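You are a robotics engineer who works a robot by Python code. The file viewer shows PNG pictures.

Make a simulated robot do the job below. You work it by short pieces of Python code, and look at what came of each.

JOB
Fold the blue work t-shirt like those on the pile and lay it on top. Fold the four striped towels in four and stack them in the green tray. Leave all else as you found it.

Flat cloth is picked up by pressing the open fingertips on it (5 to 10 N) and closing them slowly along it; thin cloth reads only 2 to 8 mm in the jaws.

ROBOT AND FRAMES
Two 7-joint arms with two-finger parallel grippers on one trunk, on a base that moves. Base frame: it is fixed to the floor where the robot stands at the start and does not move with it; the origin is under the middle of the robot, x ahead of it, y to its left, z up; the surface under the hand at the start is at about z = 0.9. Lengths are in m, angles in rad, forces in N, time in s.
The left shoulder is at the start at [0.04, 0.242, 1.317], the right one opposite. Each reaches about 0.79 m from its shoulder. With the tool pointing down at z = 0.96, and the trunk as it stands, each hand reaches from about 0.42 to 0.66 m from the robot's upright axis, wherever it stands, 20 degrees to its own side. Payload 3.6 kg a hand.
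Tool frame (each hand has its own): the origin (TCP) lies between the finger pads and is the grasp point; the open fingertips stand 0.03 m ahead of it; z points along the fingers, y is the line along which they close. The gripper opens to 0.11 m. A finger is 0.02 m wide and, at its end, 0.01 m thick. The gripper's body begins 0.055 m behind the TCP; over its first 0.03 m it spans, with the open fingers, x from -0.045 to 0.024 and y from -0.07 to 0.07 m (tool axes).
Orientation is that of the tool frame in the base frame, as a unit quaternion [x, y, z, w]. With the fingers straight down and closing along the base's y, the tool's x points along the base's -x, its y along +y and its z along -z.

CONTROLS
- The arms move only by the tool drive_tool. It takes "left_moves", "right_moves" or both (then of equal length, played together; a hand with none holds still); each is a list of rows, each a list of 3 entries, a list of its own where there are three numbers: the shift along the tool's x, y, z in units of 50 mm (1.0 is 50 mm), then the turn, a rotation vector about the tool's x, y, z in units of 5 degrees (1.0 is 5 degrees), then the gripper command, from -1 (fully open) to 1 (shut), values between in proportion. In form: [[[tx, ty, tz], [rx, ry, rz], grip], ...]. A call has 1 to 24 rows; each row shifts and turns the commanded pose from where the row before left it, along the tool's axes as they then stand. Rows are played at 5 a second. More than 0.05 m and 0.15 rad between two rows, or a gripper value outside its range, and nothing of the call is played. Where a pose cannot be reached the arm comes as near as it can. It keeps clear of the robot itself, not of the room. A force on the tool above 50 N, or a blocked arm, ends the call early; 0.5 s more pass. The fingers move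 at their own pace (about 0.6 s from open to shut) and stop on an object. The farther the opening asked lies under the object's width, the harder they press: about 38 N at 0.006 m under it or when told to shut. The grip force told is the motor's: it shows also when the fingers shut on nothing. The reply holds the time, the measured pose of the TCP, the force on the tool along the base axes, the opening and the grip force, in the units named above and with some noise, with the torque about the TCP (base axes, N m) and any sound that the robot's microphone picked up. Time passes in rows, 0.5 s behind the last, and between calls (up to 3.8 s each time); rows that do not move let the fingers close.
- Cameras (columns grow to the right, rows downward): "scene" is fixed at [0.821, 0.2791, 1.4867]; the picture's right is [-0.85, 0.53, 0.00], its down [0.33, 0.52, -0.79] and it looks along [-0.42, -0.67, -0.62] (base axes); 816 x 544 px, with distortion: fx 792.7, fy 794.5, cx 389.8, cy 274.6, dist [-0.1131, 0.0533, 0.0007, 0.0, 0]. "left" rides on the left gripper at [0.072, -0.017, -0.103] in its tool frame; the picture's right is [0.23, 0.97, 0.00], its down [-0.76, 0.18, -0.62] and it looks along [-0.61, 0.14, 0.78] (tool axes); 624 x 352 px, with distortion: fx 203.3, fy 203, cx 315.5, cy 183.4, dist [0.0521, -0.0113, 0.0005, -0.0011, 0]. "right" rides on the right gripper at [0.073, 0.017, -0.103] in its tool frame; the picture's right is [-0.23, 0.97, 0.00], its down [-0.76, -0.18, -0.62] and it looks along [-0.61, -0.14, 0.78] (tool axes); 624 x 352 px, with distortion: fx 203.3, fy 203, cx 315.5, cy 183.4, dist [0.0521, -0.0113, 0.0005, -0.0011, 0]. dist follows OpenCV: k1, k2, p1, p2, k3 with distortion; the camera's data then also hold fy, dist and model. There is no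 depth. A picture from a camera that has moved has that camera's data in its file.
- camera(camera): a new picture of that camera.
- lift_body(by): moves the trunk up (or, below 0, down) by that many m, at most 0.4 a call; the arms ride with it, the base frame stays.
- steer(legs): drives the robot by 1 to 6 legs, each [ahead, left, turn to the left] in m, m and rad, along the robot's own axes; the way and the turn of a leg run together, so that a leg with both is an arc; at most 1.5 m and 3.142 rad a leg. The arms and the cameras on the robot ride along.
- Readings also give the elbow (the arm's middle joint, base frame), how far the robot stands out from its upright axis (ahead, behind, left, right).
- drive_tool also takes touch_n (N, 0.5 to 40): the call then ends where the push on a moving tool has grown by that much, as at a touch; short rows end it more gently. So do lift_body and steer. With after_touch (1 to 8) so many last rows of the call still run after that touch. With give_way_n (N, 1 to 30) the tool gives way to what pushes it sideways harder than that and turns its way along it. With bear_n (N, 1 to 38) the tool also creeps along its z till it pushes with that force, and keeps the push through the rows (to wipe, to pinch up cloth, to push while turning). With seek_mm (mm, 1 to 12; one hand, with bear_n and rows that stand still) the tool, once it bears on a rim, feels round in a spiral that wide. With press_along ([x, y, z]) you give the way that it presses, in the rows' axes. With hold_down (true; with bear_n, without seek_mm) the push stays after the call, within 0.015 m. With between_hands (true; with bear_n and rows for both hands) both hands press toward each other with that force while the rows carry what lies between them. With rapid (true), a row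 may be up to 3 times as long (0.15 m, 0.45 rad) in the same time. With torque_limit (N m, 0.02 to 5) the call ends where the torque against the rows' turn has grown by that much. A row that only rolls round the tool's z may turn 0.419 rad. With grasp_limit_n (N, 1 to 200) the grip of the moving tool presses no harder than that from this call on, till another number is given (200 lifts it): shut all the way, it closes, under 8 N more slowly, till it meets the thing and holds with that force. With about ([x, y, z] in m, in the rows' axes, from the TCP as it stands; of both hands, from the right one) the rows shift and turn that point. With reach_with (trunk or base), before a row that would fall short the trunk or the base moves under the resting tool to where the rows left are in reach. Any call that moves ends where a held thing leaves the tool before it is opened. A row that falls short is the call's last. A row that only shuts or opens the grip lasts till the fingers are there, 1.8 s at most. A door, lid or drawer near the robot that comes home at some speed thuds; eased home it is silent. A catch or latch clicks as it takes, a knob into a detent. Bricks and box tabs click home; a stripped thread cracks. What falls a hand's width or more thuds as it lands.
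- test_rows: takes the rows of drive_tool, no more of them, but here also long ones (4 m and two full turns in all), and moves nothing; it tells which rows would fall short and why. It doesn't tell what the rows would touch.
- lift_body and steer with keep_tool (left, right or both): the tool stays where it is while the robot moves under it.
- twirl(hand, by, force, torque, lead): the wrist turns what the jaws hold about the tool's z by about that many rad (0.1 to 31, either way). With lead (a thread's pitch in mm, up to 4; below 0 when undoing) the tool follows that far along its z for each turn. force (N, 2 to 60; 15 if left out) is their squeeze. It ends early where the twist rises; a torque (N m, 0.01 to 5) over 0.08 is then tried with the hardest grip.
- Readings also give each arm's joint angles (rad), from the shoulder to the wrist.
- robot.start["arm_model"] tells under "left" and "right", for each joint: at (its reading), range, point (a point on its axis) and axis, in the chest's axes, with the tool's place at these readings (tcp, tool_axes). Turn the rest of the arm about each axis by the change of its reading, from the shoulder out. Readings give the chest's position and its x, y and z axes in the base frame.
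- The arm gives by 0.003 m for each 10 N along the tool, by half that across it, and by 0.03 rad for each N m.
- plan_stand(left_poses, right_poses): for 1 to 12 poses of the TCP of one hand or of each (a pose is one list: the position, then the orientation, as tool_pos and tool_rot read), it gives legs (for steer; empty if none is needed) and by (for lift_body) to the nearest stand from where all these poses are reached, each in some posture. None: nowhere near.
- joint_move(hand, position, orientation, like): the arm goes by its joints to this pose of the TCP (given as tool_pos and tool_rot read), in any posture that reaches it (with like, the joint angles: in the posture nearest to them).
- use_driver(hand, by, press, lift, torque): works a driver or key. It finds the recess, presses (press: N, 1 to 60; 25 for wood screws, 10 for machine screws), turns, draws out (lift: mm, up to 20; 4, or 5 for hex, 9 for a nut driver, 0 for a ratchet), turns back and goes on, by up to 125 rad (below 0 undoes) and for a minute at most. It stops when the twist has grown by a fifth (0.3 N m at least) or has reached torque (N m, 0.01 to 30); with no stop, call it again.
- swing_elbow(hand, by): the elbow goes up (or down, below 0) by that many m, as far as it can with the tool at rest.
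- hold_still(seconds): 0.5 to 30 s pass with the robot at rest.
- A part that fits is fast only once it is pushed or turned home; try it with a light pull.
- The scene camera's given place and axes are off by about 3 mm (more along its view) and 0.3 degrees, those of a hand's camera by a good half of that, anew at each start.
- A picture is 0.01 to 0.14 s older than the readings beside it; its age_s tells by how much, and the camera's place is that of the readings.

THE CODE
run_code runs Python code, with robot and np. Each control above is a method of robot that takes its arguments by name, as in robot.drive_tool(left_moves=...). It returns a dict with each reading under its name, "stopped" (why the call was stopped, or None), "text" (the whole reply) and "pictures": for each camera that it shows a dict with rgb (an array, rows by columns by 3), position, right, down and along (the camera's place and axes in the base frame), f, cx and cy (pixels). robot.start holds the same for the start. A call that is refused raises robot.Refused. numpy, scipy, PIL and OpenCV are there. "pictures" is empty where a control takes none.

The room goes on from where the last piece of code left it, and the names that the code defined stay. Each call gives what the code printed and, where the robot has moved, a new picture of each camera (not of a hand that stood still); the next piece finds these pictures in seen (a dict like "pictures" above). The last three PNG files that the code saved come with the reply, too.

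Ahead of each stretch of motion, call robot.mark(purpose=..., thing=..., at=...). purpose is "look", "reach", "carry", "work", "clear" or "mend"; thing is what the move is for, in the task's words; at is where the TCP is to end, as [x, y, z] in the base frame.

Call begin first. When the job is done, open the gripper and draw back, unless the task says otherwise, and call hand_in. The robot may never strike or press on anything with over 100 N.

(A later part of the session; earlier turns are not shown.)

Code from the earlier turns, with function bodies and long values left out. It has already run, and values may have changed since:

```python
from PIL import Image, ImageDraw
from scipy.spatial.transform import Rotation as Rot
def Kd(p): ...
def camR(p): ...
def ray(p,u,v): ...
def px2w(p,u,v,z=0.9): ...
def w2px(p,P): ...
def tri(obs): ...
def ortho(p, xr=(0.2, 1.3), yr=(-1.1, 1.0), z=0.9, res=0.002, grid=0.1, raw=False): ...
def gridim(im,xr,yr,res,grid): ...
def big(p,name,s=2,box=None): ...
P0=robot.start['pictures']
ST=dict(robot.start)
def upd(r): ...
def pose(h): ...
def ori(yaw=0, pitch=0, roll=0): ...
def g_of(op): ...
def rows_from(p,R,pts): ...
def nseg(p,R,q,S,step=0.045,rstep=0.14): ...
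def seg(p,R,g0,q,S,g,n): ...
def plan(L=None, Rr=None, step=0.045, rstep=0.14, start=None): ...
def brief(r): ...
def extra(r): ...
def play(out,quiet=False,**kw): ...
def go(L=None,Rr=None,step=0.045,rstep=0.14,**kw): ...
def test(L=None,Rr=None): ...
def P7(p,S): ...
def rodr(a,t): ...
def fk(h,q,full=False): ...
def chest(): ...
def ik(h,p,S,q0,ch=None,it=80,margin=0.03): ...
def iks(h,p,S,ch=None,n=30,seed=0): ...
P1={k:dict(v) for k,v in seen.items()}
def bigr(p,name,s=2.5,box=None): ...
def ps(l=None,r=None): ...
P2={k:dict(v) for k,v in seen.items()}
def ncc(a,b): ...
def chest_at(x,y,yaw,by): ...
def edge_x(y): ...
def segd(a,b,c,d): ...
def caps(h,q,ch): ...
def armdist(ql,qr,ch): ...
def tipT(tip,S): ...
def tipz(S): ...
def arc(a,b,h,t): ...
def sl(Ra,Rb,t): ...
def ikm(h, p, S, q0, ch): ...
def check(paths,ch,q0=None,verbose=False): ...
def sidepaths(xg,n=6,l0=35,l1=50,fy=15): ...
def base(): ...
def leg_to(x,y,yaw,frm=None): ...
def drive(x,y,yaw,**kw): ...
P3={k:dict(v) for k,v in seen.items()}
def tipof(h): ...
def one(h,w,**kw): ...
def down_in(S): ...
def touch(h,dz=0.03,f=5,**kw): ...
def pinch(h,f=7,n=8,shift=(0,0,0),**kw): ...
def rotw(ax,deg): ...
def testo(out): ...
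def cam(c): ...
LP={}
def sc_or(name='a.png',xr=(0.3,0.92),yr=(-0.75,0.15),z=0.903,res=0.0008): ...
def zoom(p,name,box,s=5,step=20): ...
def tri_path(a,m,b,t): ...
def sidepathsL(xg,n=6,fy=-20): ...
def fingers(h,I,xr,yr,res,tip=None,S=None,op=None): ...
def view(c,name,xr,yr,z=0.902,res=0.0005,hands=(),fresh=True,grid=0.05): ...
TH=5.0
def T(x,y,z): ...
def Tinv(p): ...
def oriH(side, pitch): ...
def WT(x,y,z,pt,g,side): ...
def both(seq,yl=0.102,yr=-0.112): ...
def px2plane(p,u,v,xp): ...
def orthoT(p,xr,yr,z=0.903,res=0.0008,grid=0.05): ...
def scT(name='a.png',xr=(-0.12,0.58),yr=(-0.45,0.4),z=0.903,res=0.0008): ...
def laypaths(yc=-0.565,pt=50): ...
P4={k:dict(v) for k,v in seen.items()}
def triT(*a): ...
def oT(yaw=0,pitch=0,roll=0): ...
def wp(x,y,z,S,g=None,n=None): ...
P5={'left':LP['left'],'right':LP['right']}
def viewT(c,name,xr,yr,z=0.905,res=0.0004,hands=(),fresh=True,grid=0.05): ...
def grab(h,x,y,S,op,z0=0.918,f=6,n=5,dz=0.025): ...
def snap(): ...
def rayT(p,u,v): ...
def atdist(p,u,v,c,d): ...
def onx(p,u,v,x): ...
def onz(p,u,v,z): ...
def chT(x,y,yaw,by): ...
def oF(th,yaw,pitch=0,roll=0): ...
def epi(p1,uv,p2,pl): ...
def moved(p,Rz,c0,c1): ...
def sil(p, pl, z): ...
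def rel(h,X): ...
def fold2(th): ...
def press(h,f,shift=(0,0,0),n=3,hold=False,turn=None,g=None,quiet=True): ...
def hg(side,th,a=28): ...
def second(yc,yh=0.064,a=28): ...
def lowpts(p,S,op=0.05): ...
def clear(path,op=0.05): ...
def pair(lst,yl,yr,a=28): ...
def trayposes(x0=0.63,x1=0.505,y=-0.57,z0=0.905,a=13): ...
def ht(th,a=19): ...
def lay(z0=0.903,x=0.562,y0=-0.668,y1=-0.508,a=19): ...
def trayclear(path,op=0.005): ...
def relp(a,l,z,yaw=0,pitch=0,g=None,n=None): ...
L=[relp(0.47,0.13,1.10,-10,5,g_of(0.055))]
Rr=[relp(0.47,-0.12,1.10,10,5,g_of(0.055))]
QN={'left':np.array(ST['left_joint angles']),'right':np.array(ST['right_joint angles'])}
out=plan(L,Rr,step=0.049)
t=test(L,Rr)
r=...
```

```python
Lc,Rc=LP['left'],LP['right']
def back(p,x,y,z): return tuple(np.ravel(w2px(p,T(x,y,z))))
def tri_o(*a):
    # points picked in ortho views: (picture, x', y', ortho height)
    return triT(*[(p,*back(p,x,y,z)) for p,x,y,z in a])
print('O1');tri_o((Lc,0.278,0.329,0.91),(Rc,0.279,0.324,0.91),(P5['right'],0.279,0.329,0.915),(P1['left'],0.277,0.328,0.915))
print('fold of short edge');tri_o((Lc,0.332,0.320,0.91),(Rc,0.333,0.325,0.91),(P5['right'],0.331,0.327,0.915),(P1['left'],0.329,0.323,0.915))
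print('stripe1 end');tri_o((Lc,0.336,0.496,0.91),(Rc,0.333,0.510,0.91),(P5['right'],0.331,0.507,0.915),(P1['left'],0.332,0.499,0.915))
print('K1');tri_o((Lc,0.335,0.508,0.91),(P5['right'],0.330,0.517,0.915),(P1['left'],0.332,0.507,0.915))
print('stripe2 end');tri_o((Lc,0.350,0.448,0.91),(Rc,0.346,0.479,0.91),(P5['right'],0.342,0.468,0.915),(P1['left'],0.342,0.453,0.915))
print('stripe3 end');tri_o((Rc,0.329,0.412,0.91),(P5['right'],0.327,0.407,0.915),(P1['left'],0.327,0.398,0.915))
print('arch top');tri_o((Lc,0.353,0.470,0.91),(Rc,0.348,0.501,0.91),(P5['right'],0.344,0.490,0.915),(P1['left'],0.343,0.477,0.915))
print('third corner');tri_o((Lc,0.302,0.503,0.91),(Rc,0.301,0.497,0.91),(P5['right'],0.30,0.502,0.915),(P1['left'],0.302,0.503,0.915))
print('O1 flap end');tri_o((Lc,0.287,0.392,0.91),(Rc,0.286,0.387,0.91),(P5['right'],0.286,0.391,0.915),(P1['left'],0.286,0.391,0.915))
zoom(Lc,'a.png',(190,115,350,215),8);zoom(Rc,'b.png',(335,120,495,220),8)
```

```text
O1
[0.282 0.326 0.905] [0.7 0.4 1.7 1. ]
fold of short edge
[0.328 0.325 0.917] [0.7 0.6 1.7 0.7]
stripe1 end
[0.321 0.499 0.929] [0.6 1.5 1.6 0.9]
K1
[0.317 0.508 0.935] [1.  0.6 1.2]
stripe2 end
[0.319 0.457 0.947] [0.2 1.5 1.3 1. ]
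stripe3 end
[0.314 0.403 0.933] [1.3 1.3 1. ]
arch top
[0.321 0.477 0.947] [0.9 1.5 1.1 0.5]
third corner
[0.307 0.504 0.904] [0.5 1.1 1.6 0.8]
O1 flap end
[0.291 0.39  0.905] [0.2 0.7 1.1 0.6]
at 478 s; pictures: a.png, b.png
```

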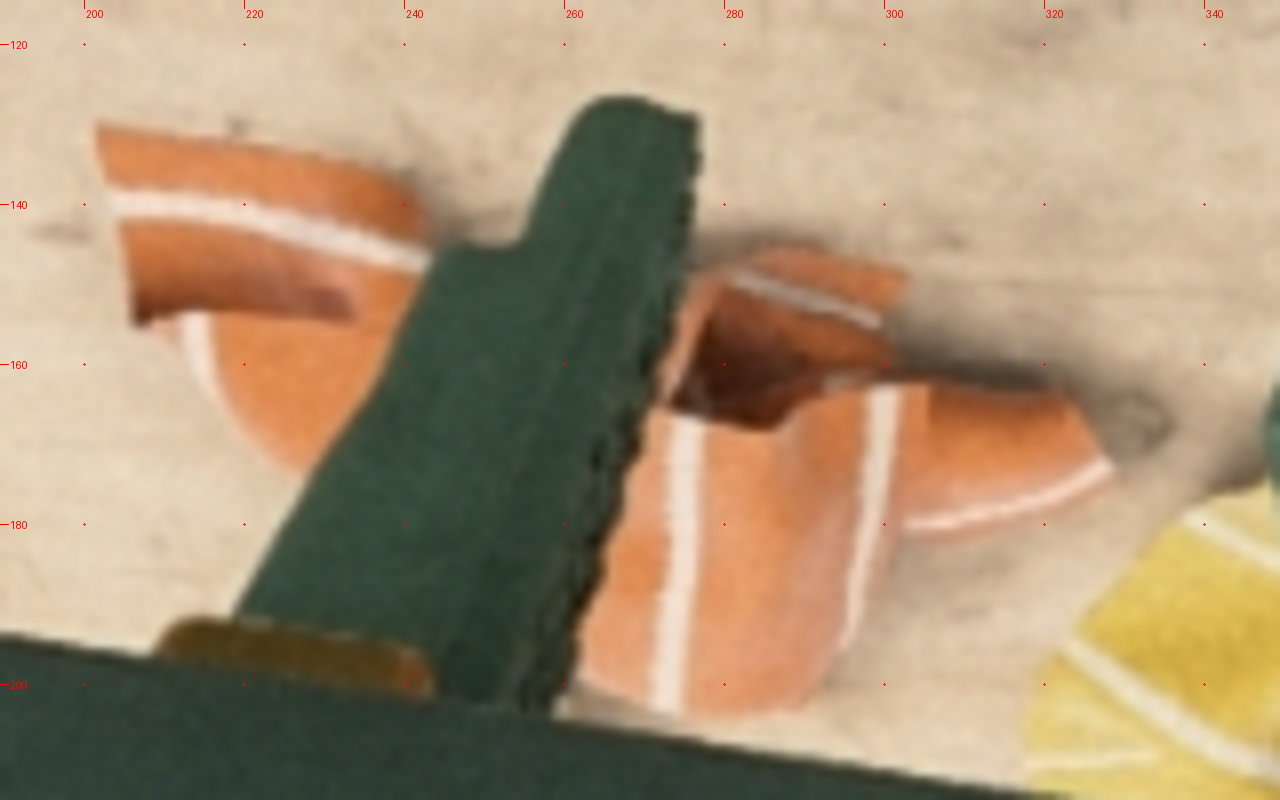

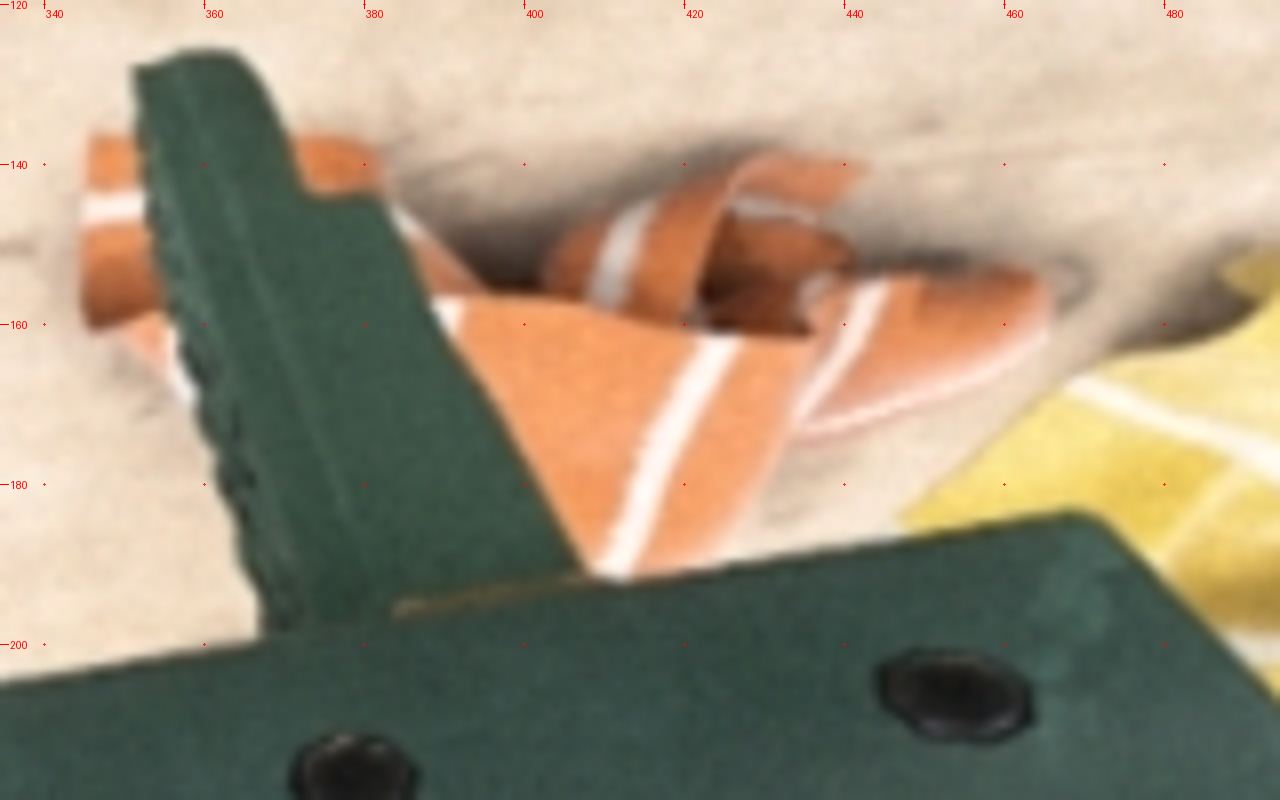

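```python
SLk=hg(1,58,10);SRo=oT(-8,12)
L=[wp(0.285,0.487,0.95,SLk,g_of(0.036))];Rr=[wp(0.295,0.33,0.975,SRo,g_of(0.05))]
L2=L+[wp(0.343,0.478,0.937,SLk),wp(0.345,0.496,0.955,SLk)];R2=Rr+[wp(0.295,0.33,0.975,SRo),wp(0.306,0.357,0.905,SRo)]
QN={'left':np.array(ST['left_joint angles']),'right':np.array(ST['right_joint angles'])}
out=plan(L2,R2);print(check(out,chest(),QN),clear(out['left'],0.036));t=test(L2,R2)
if 'every row' in t['text']:
    robot.mark(purpose='reach',thing='orange towel corner',at=[float(v) for v in L2[-1][0]])
    r=go(L,Rr)
    snap()
    zoom(LP['left'],'a.png',(220,50,420,210),6);zoom(LP['right'],'b.png',(230,60,530,220),4)
```

```text
({'left': 0.0002, 'right': 0.0002}, 0.035, 1.139, 0.49) 0.0123
every row is in reach
  | left joints allow a turn about the tool's z of: [4.189, -4.014] | right joints allow a turn about the tool's z of: [1.222, -4.712]
t=481.0 stopped=None
 left p=[0.569 0.208 0.966] F=[-0.9  0.4 -0.3] open=0.0374 gf=0.0
 right p=[0.611 0.049 1.005] F=[-0.1 -0.2  0.3] open=0.0517 gf=0.0
at 481 s; pictures: scene, right, left, a.png, b.png
```

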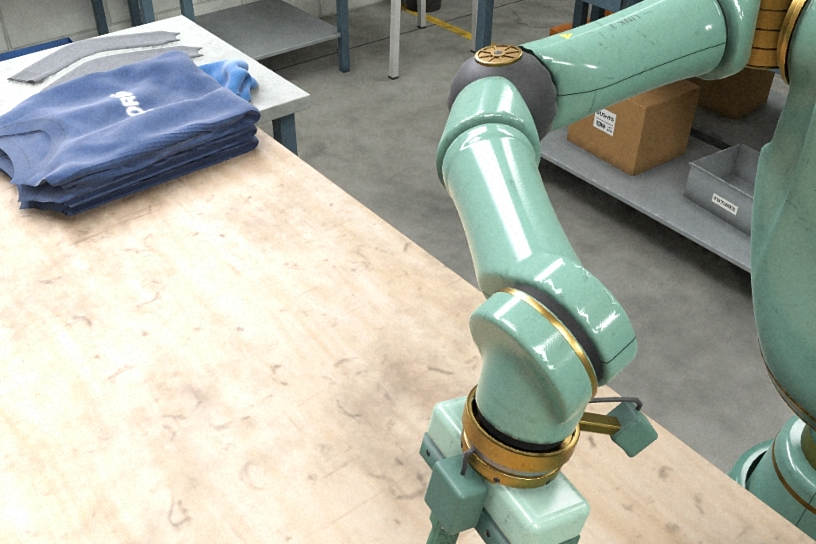

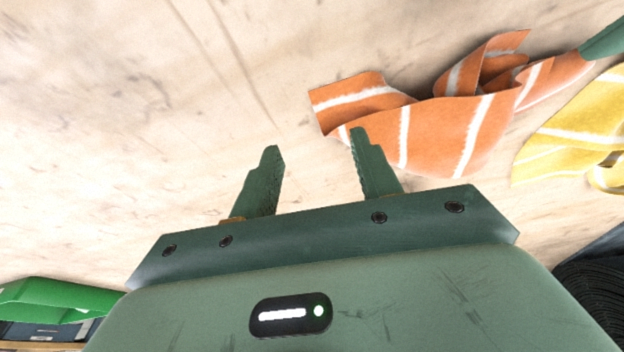

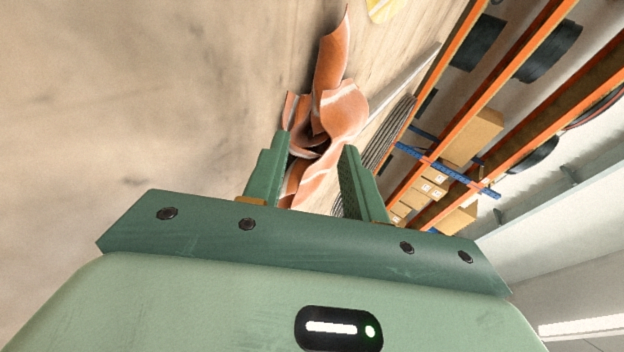

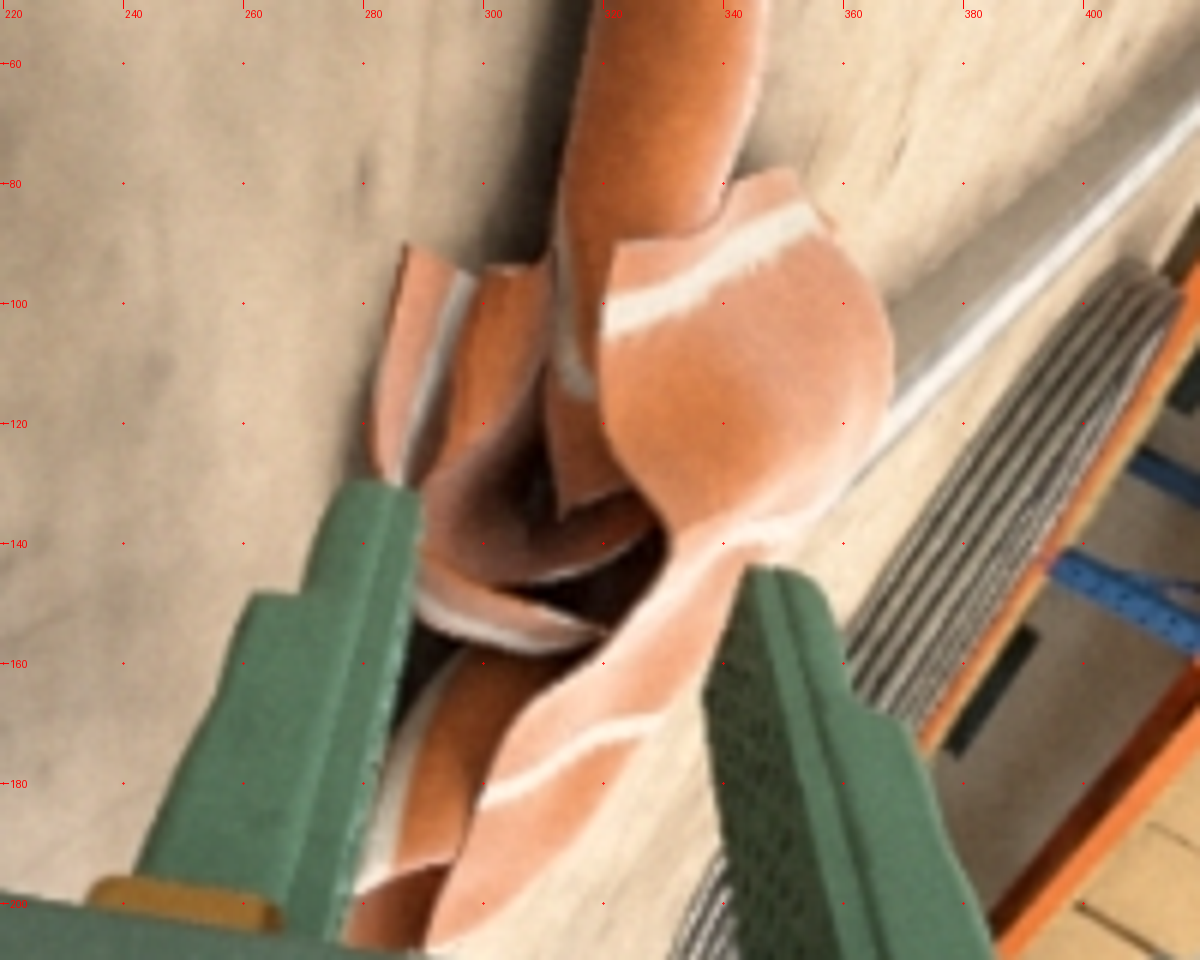

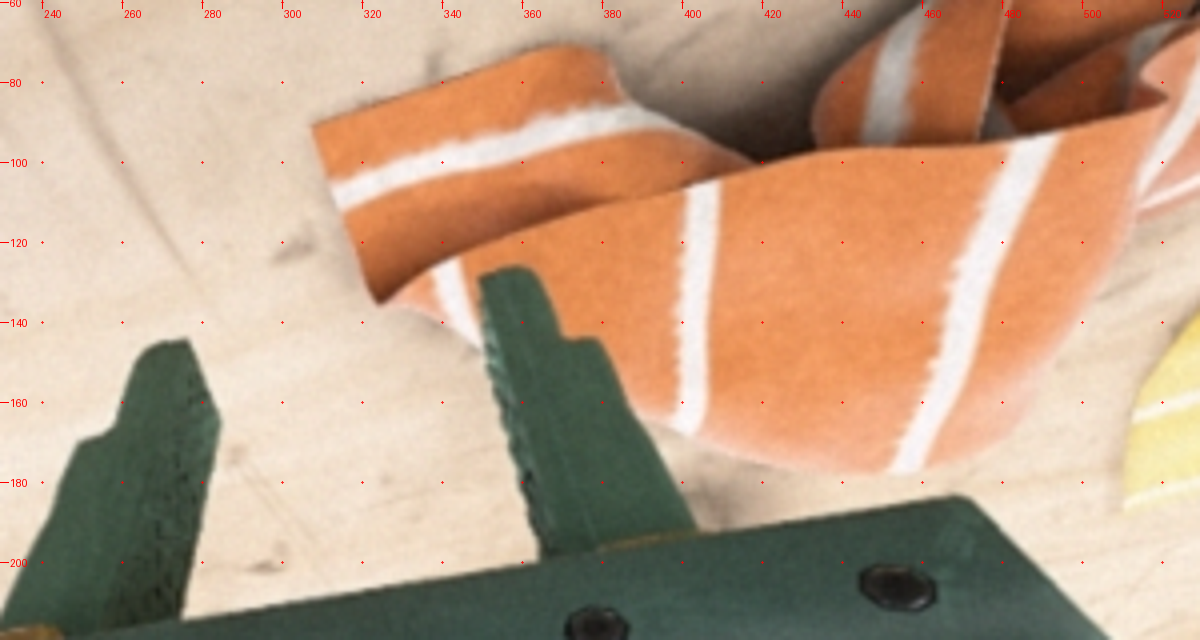

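```python
L5,R5=LP['left'],LP['right']
zoom(R5,'a.png',(440,20,600,130),8,10)
print('4th corner');triT((L5,313,136),(R5,482,86))
print('K1');triT((L5,322,90),(Lc,305,163),(P5['right'],*back(P5['right'],0.330,0.517,0.915)))
print('s1 end');triT((L5,320,103),(Lc,300,163),(Rc,444,155))
print('s2 end');triT((L5,327,150),(R5,488,94),(Lc,275,167))
print('arch');triT((L5,331,139),(R5,521,84),(Lc,285,168))
print('lobe stripe under');triT((L5,316,114),(R5,514,73))
```

```text
4th corner
[0.325 0.466 0.926] [0. 0.]
K1
[0.323 0.51  0.926] [1.8 1.5 1.3]
s1 end
[0.324 0.499 0.925] [0.8 1.  1. ]
s2 end
[0.322 0.459 0.945] [3.1 3.7 2. ]
arch
[0.319 0.476 0.947] [1.9 3.8 1.6]
lobe stripe under
[0.325 0.488 0.924] [0. 0.]
at 481 s; pictures: a.png
```

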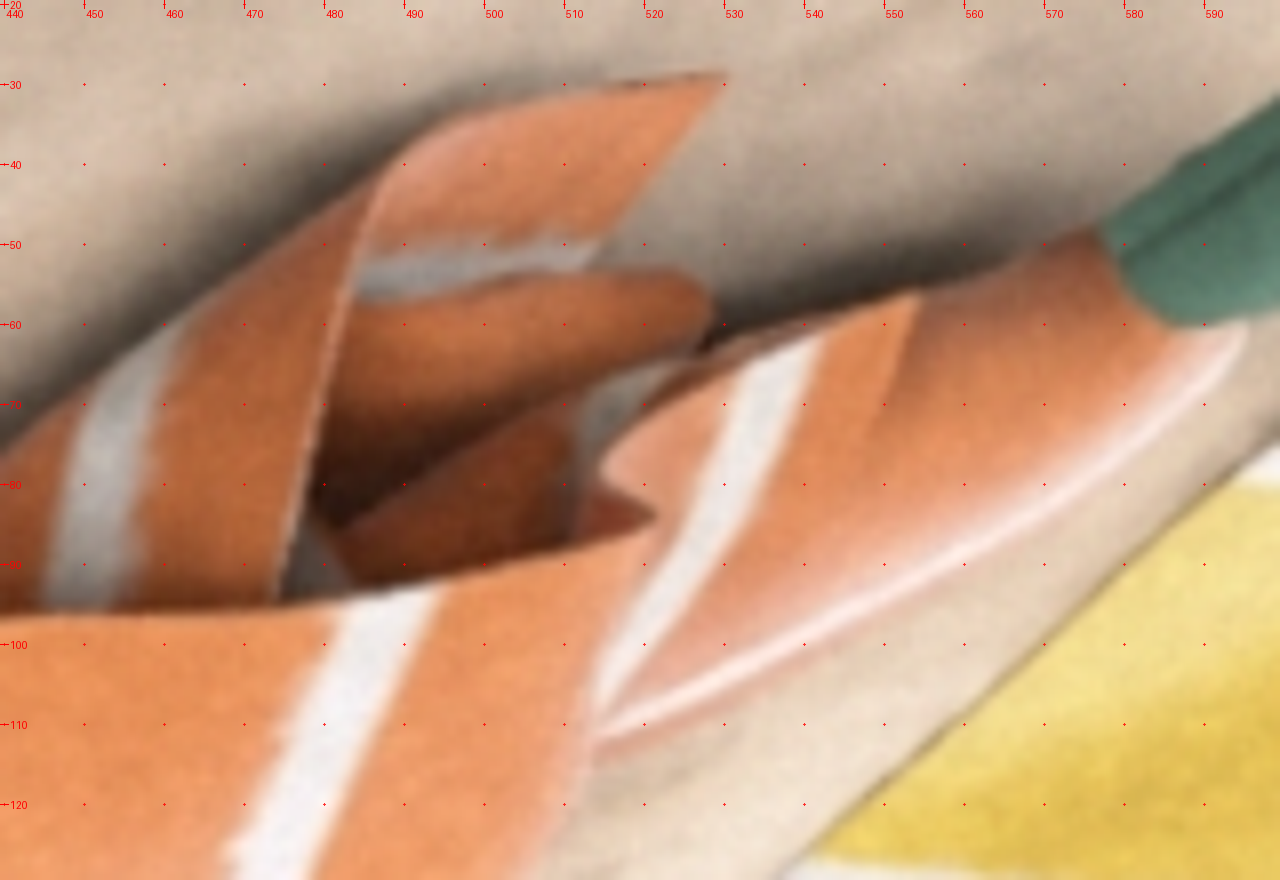

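```python
L=[wp(0.312,0.471,0.956,SLk,None,2),wp(0.351,0.468,0.956,SLk,None,4),wp(0.353,0.497,0.962,SLk,None,4)]
r=go(L)
snap()
zoom(LP['left'],'a.png',(240,70,400,220),7);zoom(LP['right'],'b.png',(440,0,624,150),6)
```

```text
| left joints allow a turn about the tool's z of: [4.014, -4.189]
t=483.4 stopped=None
 left p=[0.637 0.224 0.978] F=[-0.5  0.1 -0.5] open=0.0374 gf=0.1
 right p=[0.612 0.049 1.005] F=[-0.2  0.   0.3] open=0.0517 gf=0.1
at 484 s; pictures: scene, left, a.png, b.png
```

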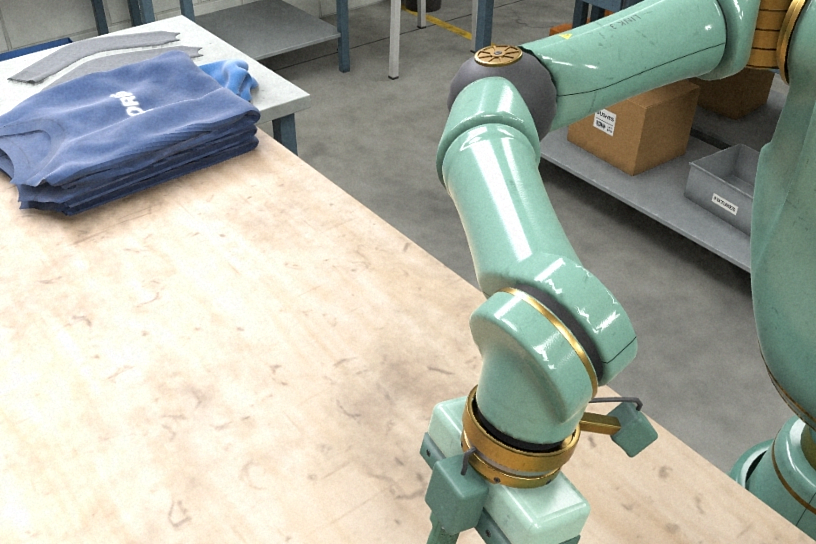

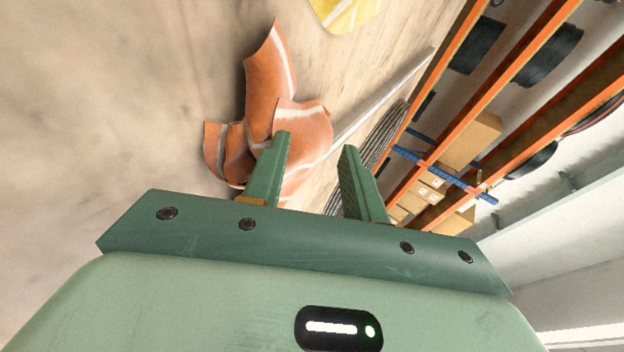

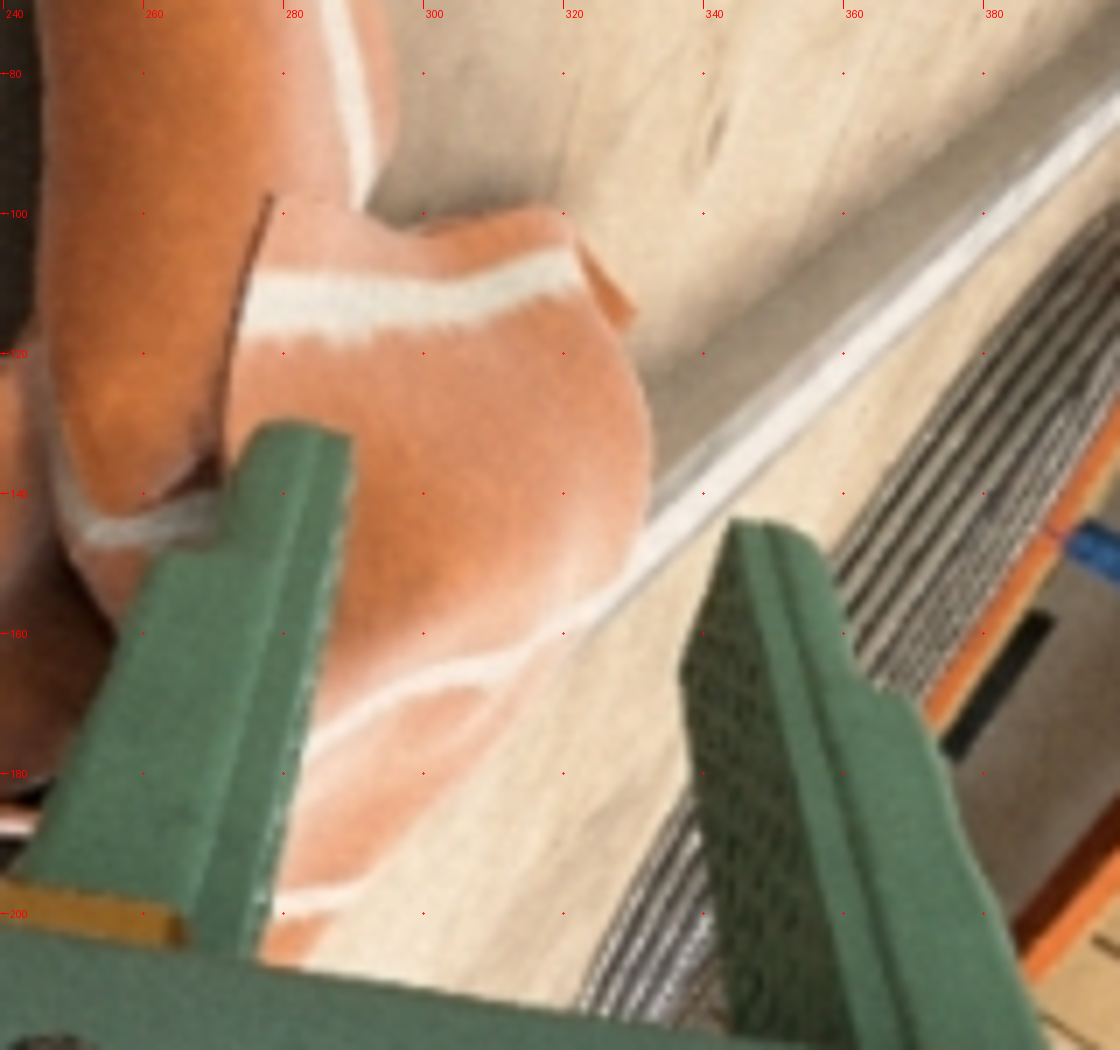

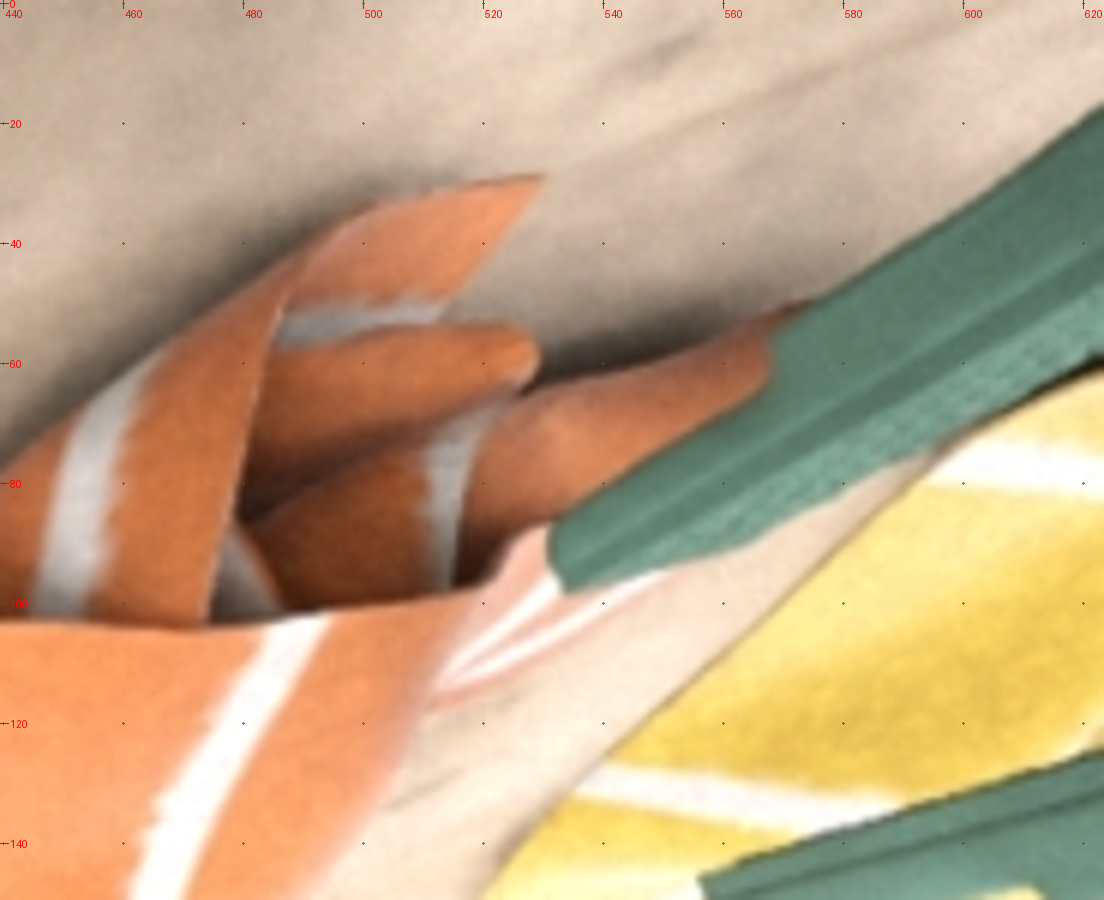

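```python
L6,R6=LP['left'],LP['right']
print('lower fingertip corners', [np.round(np.ravel(w2px(R6,tipof('left')+pose('left')[1].apply([a,b,0]))),0) for a in(-0.01,0.01) for b in(-0.0187,-0.0287)],[np.round(np.ravel(w2px(R6,tipof('left')+pose('left')[1].apply([a,b,0]))),0) for a in(-0.01,0.01) for b in(0.0187,0.0287)])
print([Tinv(tipof('left')+pose('left')[1].apply([0,b,0])).round(3) for b in(-0.0187,0.0187)])
print('K1 ray',[onz(L6,278,98,z).round(3) for z in(0.92,0.925,0.93,0.935)])
print('s1 ray',[onz(L6,274,113,z).round(3) for z in(0.92,0.925,0.93,0.935)])
print('edge',[onz(L6,271,133,z).round(3) for z in(0.925,0.93,0.935)])
print('s2 end ray',[onz(R6,489,102,z).round(3) for z in(0.94,0.945,0.95)])
print('arch',[onz(R6,520,97,z).round(3) for z in(0.935,0.94,0.945)],[onz(R6,528,87,z).round(3) for z in(0.925,0.93,0.935)])
triT((L6,271,133),(R6,527,88))
viewT('right','a.png',(0.25,0.45),(0.3,0.58),0.93,0.00028,('right',),fresh=False)
```

```text
lower fingertip corners [array([523., 108.]), array([518.,  97.]), array([551., 101.]), array([546.,  89.])] [array([542., 153.]), array([548., 166.]), array([572., 146.]), array([578., 159.])]
[array([0.344, 0.497, 0.946]), array([0.364, 0.497, 0.978])]
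K1 ray [array([0.358, 0.515, 0.92 ]), array([0.352, 0.52 , 0.925]), array([0.346, 0.524, 0.93 ]), array([0.339, 0.528, 0.935])]
s1 ray [array([0.355, 0.505, 0.92 ]), array([0.349, 0.509, 0.925]), array([0.343, 0.514, 0.93 ]), array([0.337, 0.519, 0.935])]
edge [array([0.347, 0.493, 0.925]), array([0.341, 0.499, 0.93 ]), array([0.335, 0.504, 0.935])]
s2 end ray [array([0.331, 0.465, 0.94 ]), array([0.327, 0.462, 0.945]), array([0.323, 0.458, 0.95 ])]
arch [array([0.341, 0.491, 0.935]), array([0.336, 0.487, 0.94 ]), array([0.332, 0.482, 0.945])] [array([0.342, 0.502, 0.925]), array([0.338, 0.498, 0.93 ]), array([0.333, 0.494, 0.935])]
[0.34  0.499 0.929] [1.5 1.3]
at 484 s; pictures: a.png
```

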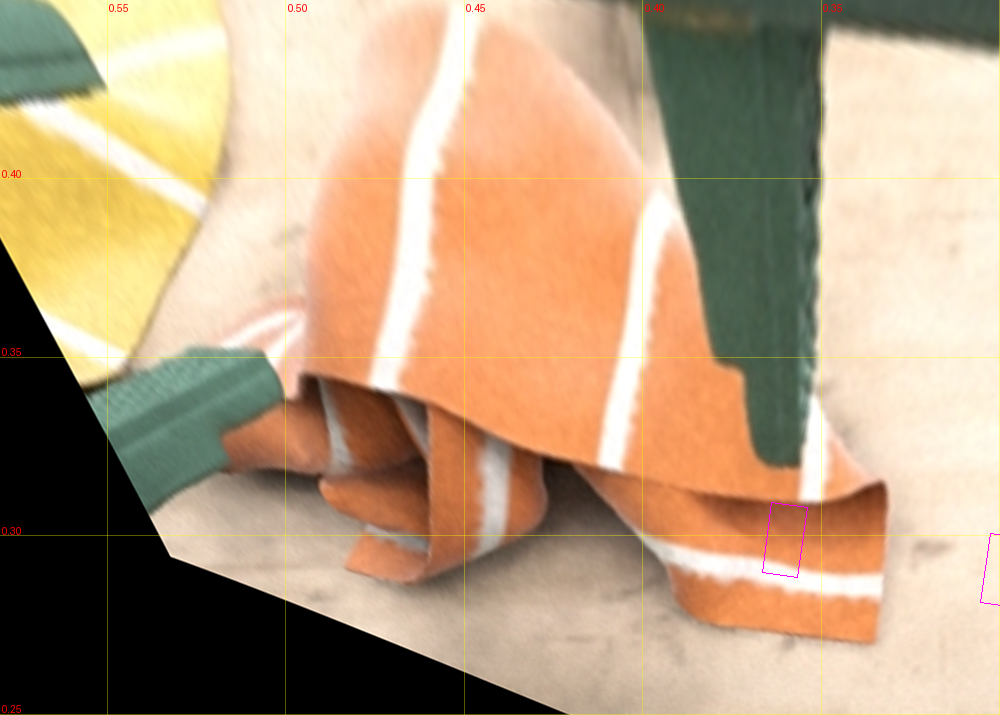

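```python
robot.mark(purpose='mend',thing='orange towel corner',at=[float(v) for v in wp(0.365,0.472,0.941,SLk)[0]])
r=go([wp(0.333,0.49,0.964,SLk,None,1),wp(0.328,0.478,0.96,SLk,None,1)])
snap()
L7=LP['left']
I=zoom(L7,None,(240,70,400,220),7);d=ImageDraw.Draw(I)
S=pose('left')[1];tp=tipof('left')
for a in(-0.01,0.01):
    pts=[np.ravel(w2px(L7,tp+S.apply([a,-0.0187,s]))) for s in(0,0.015,0.03,0.045)]
    pts=[((u-240+0.5)*7,(v-70+0.5)*7) for u,v in pts];d.line(pts,fill=(0,0,255),width=2)
    for q in pts:d.ellipse([q[0]-4,q[1]-4,q[0]+4,q[1]+4],fill=(0,0,255))
I.save('a.png')
```

```text
| left joints allow a turn about the tool's z of: [4.189, -4.014]
t=484.3 stopped=None
 left p=[0.613 0.203 0.976] F=[-0.5  0.3 -0.6] open=0.0374 gf=0.1
 right p=[0.612 0.049 1.004] F=[-0.3  0.   0.2] open=0.0517 gf=0.1
at 484 s; pictures: scene, left, a.png
```

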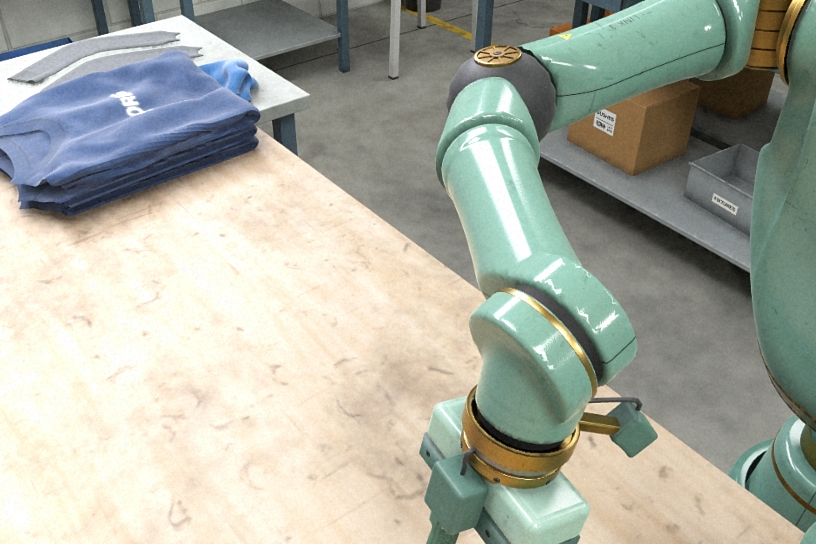

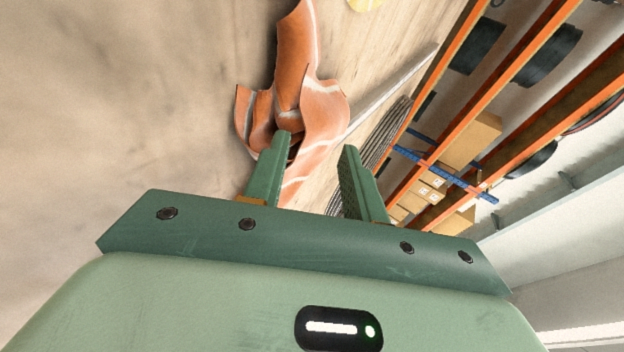

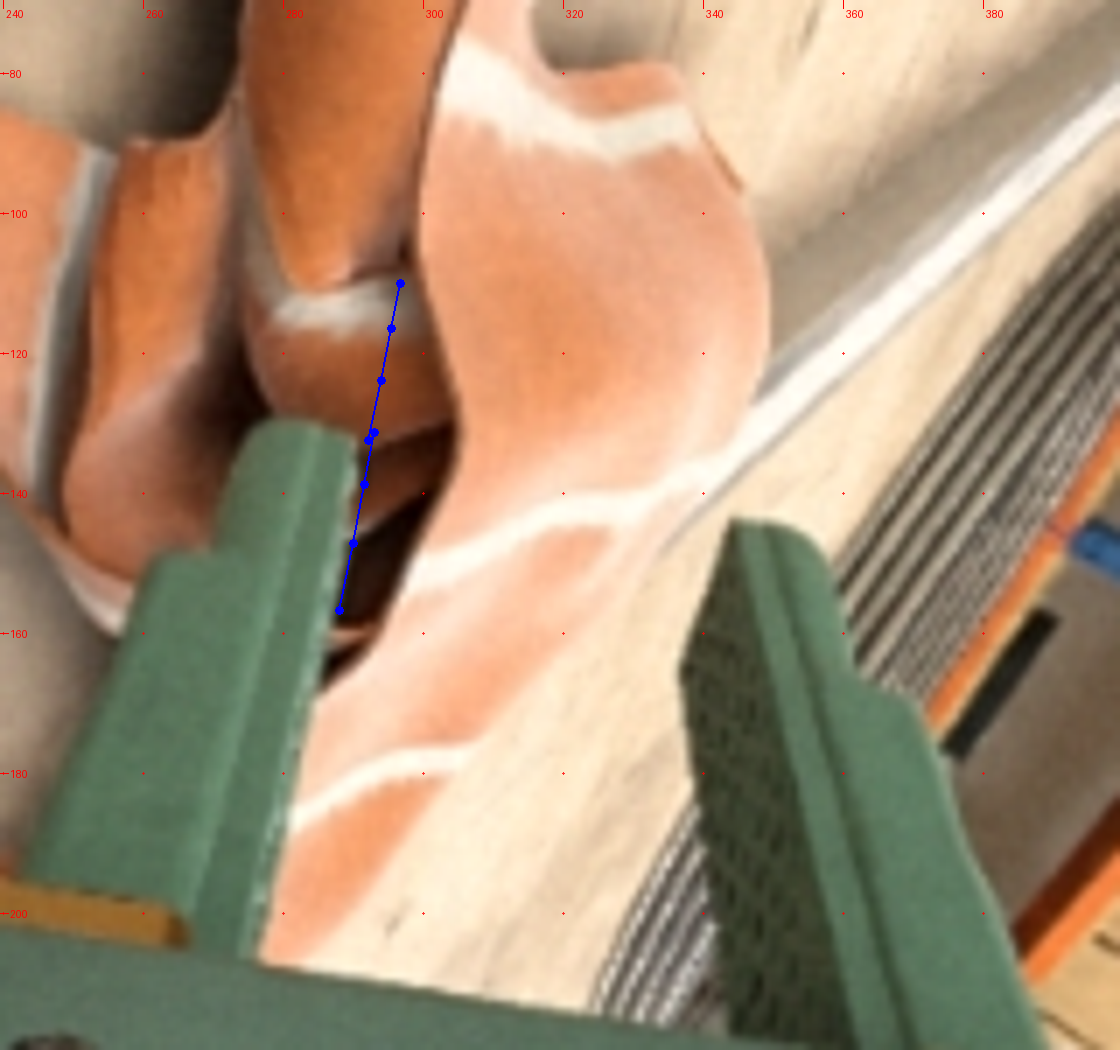

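```python
zoom(L7,'a.png',(270,40,350,130),10,10)
for nm,a,b in(('K1',(278.5,97.5),(307,63)),('s1',(274,113),(303,80)),('lobe s',(255,145),(283,114))):
    X=triT((L6,*a),(L7,*b));print(nm,rel('left',X))
X=triT((L7,298,151),(R6,489,102));print('s2',rel('left',X))
for uv in[(299.5,100),(302,115),(305,131)]:
    o=np.array(L7['position']);dv=ray(L7,*uv)
    # meet the ray with the plane x' = 0.341
    X=T(*onx(L7,*uv,0.341));print(uv,Tinv(X).round(3),rel('left',X))
```

```text
[0.354 0.519 0.923] [0.4 0.4]
K1 [ 0.047 -0.017  0.034]
[0.348 0.51  0.926] [0.3 0.4]
s1 [ 0.037 -0.018  0.03 ]
[0.334 0.486 0.923] [0.6 0.6]
lobe s [ 0.013 -0.029  0.023]
[0.331 0.464 0.943] [1.6 1.7]
s2 [-0.012 -0.013  0.013]
(299.5, 100) [0.341 0.499 0.931] [ 0.025 -0.018  0.023]
(302, 115) [0.341 0.489 0.935] [ 0.015 -0.014  0.022]
(305, 131) [0.341 0.478 0.941] [ 0.004 -0.009  0.021]
at 484 s; pictures: a.png
```

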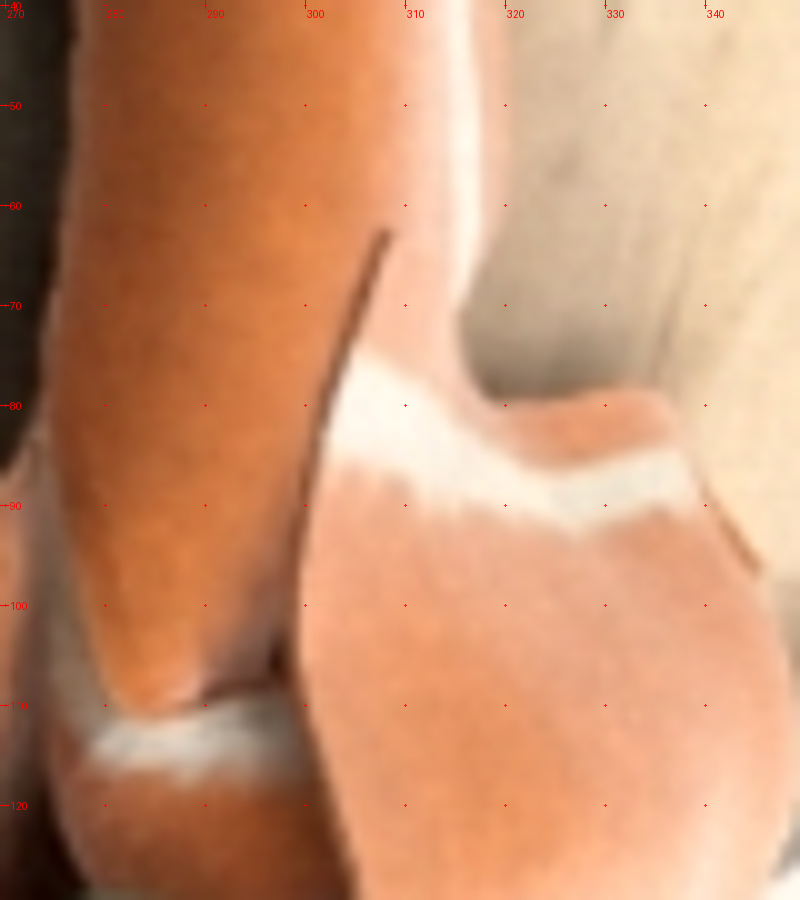

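```python
p,S=pose('left')
r=go([(p+S.apply(v),S,None,n) for v,n in(((0.006,-0.003,0.012),1),((0.006,-0.003,0.046),3),((0.011,0.010,0.051),2),((0.030,0.012,0.057),3))])
snap()
zoom(LP['left'],'a.png',(240,70,400,220),7);zoom(LP['right'],'b.png',(440,20,624,170),6)
```

```text
| left joints allow a turn about the tool's z of: [4.014, -4.189]
t=486.5 stopped=None
 left p=[0.669 0.228 0.953] F=[-0.6  0.  -0.5] open=0.0374 gf=0.1
 right p=[0.612 0.049 1.005] F=[-0.1  0.   0.2] open=0.0517 gf=0.1
at 487 s; pictures: scene, left, a.png, b.png
```

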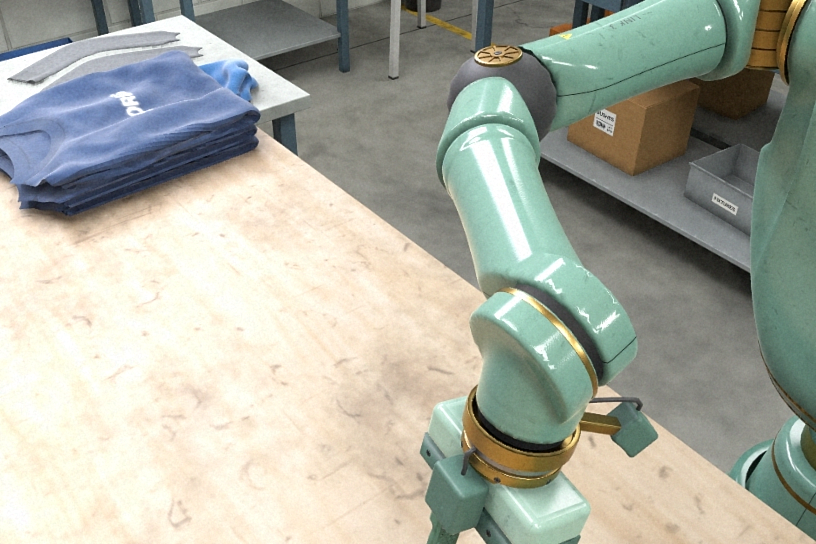

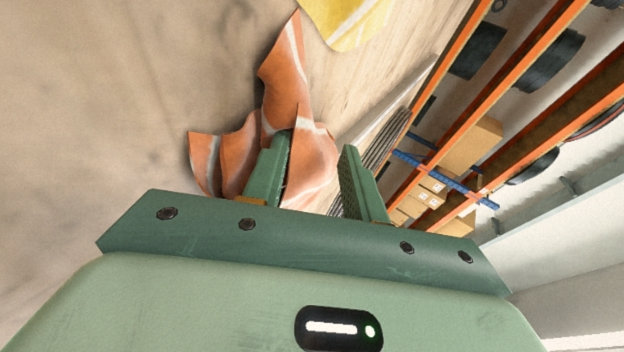

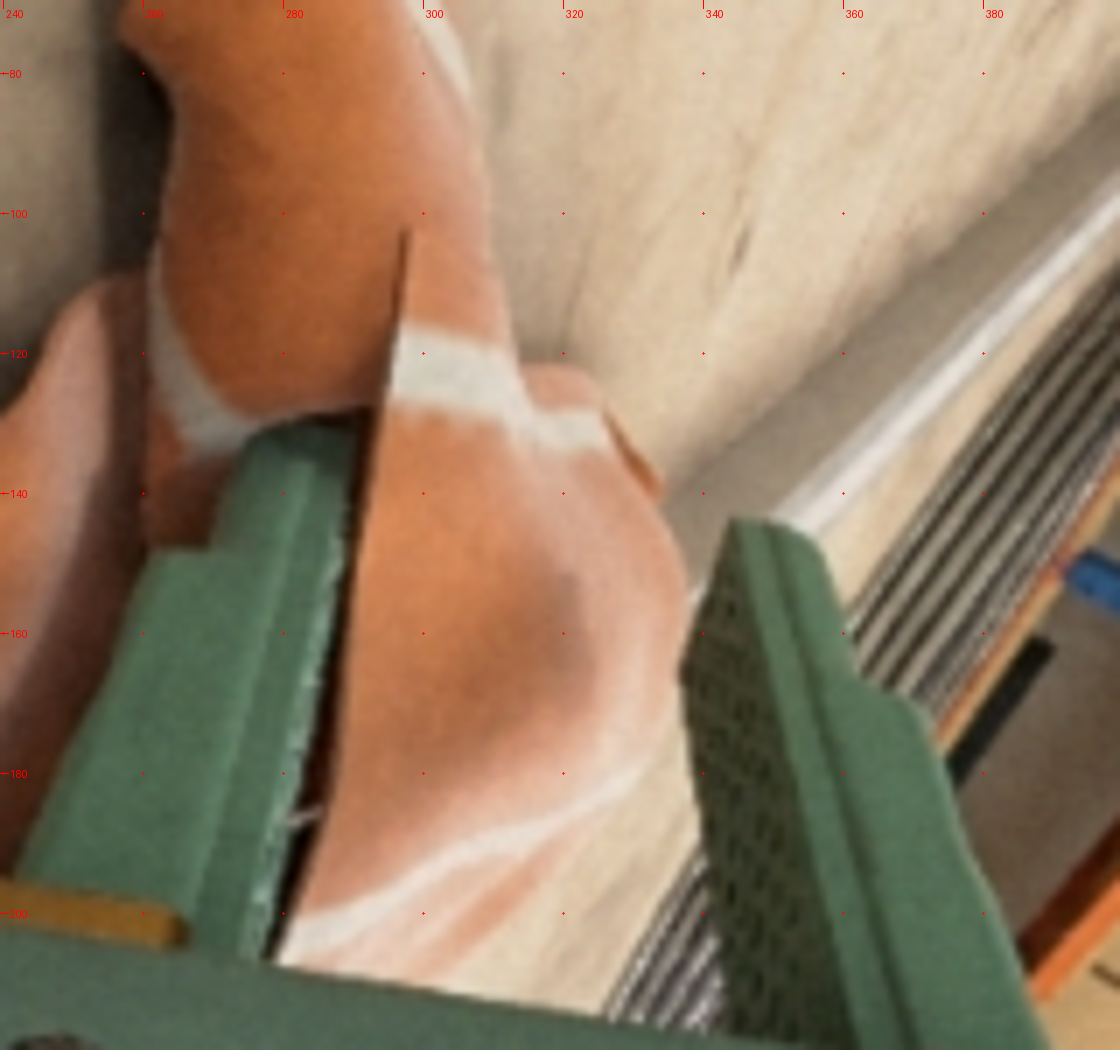

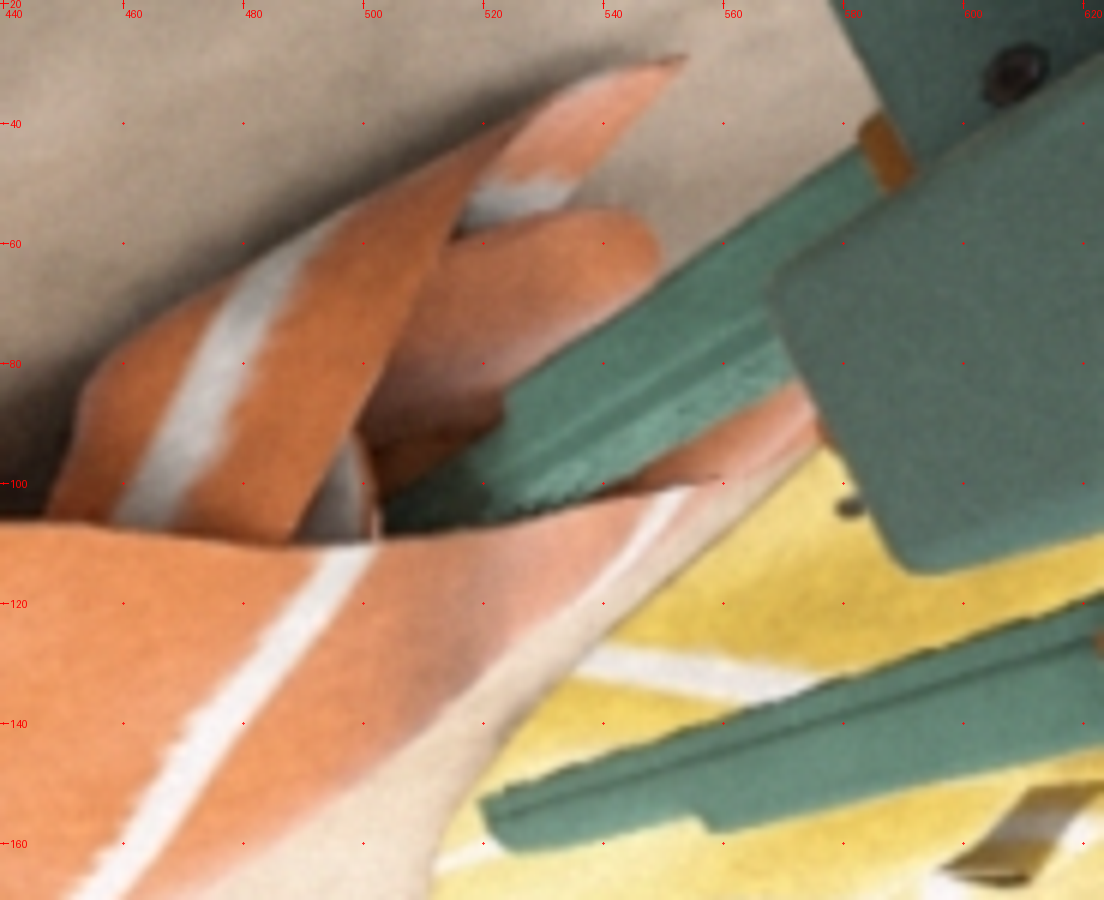

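```python
p,S=pose('left')
r=go([(p+S.apply((0.002,0.009,0.003)),S,None,1),(p+S.apply((0.013,0.013,0.006)),S,None,2)])
snap()
zoom(LP['left'],'a.png',(240,70,400,220),7);zoom(LP['right'],'b.png',(440,20,624,170),6)
```

```text
| left joints allow a turn about the tool's z of: [4.014, -4.363]
t=487.7 stopped=None
 left p=[0.681 0.241 0.96 ] F=[-0.4 -0.1 -0.7] open=0.0374 gf=0.0
 right p=[0.612 0.05  1.005] F=[-0.2  0.1  0.2] open=0.0517 gf=0.0
at 488 s; pictures: scene, left, a.png, b.png
```

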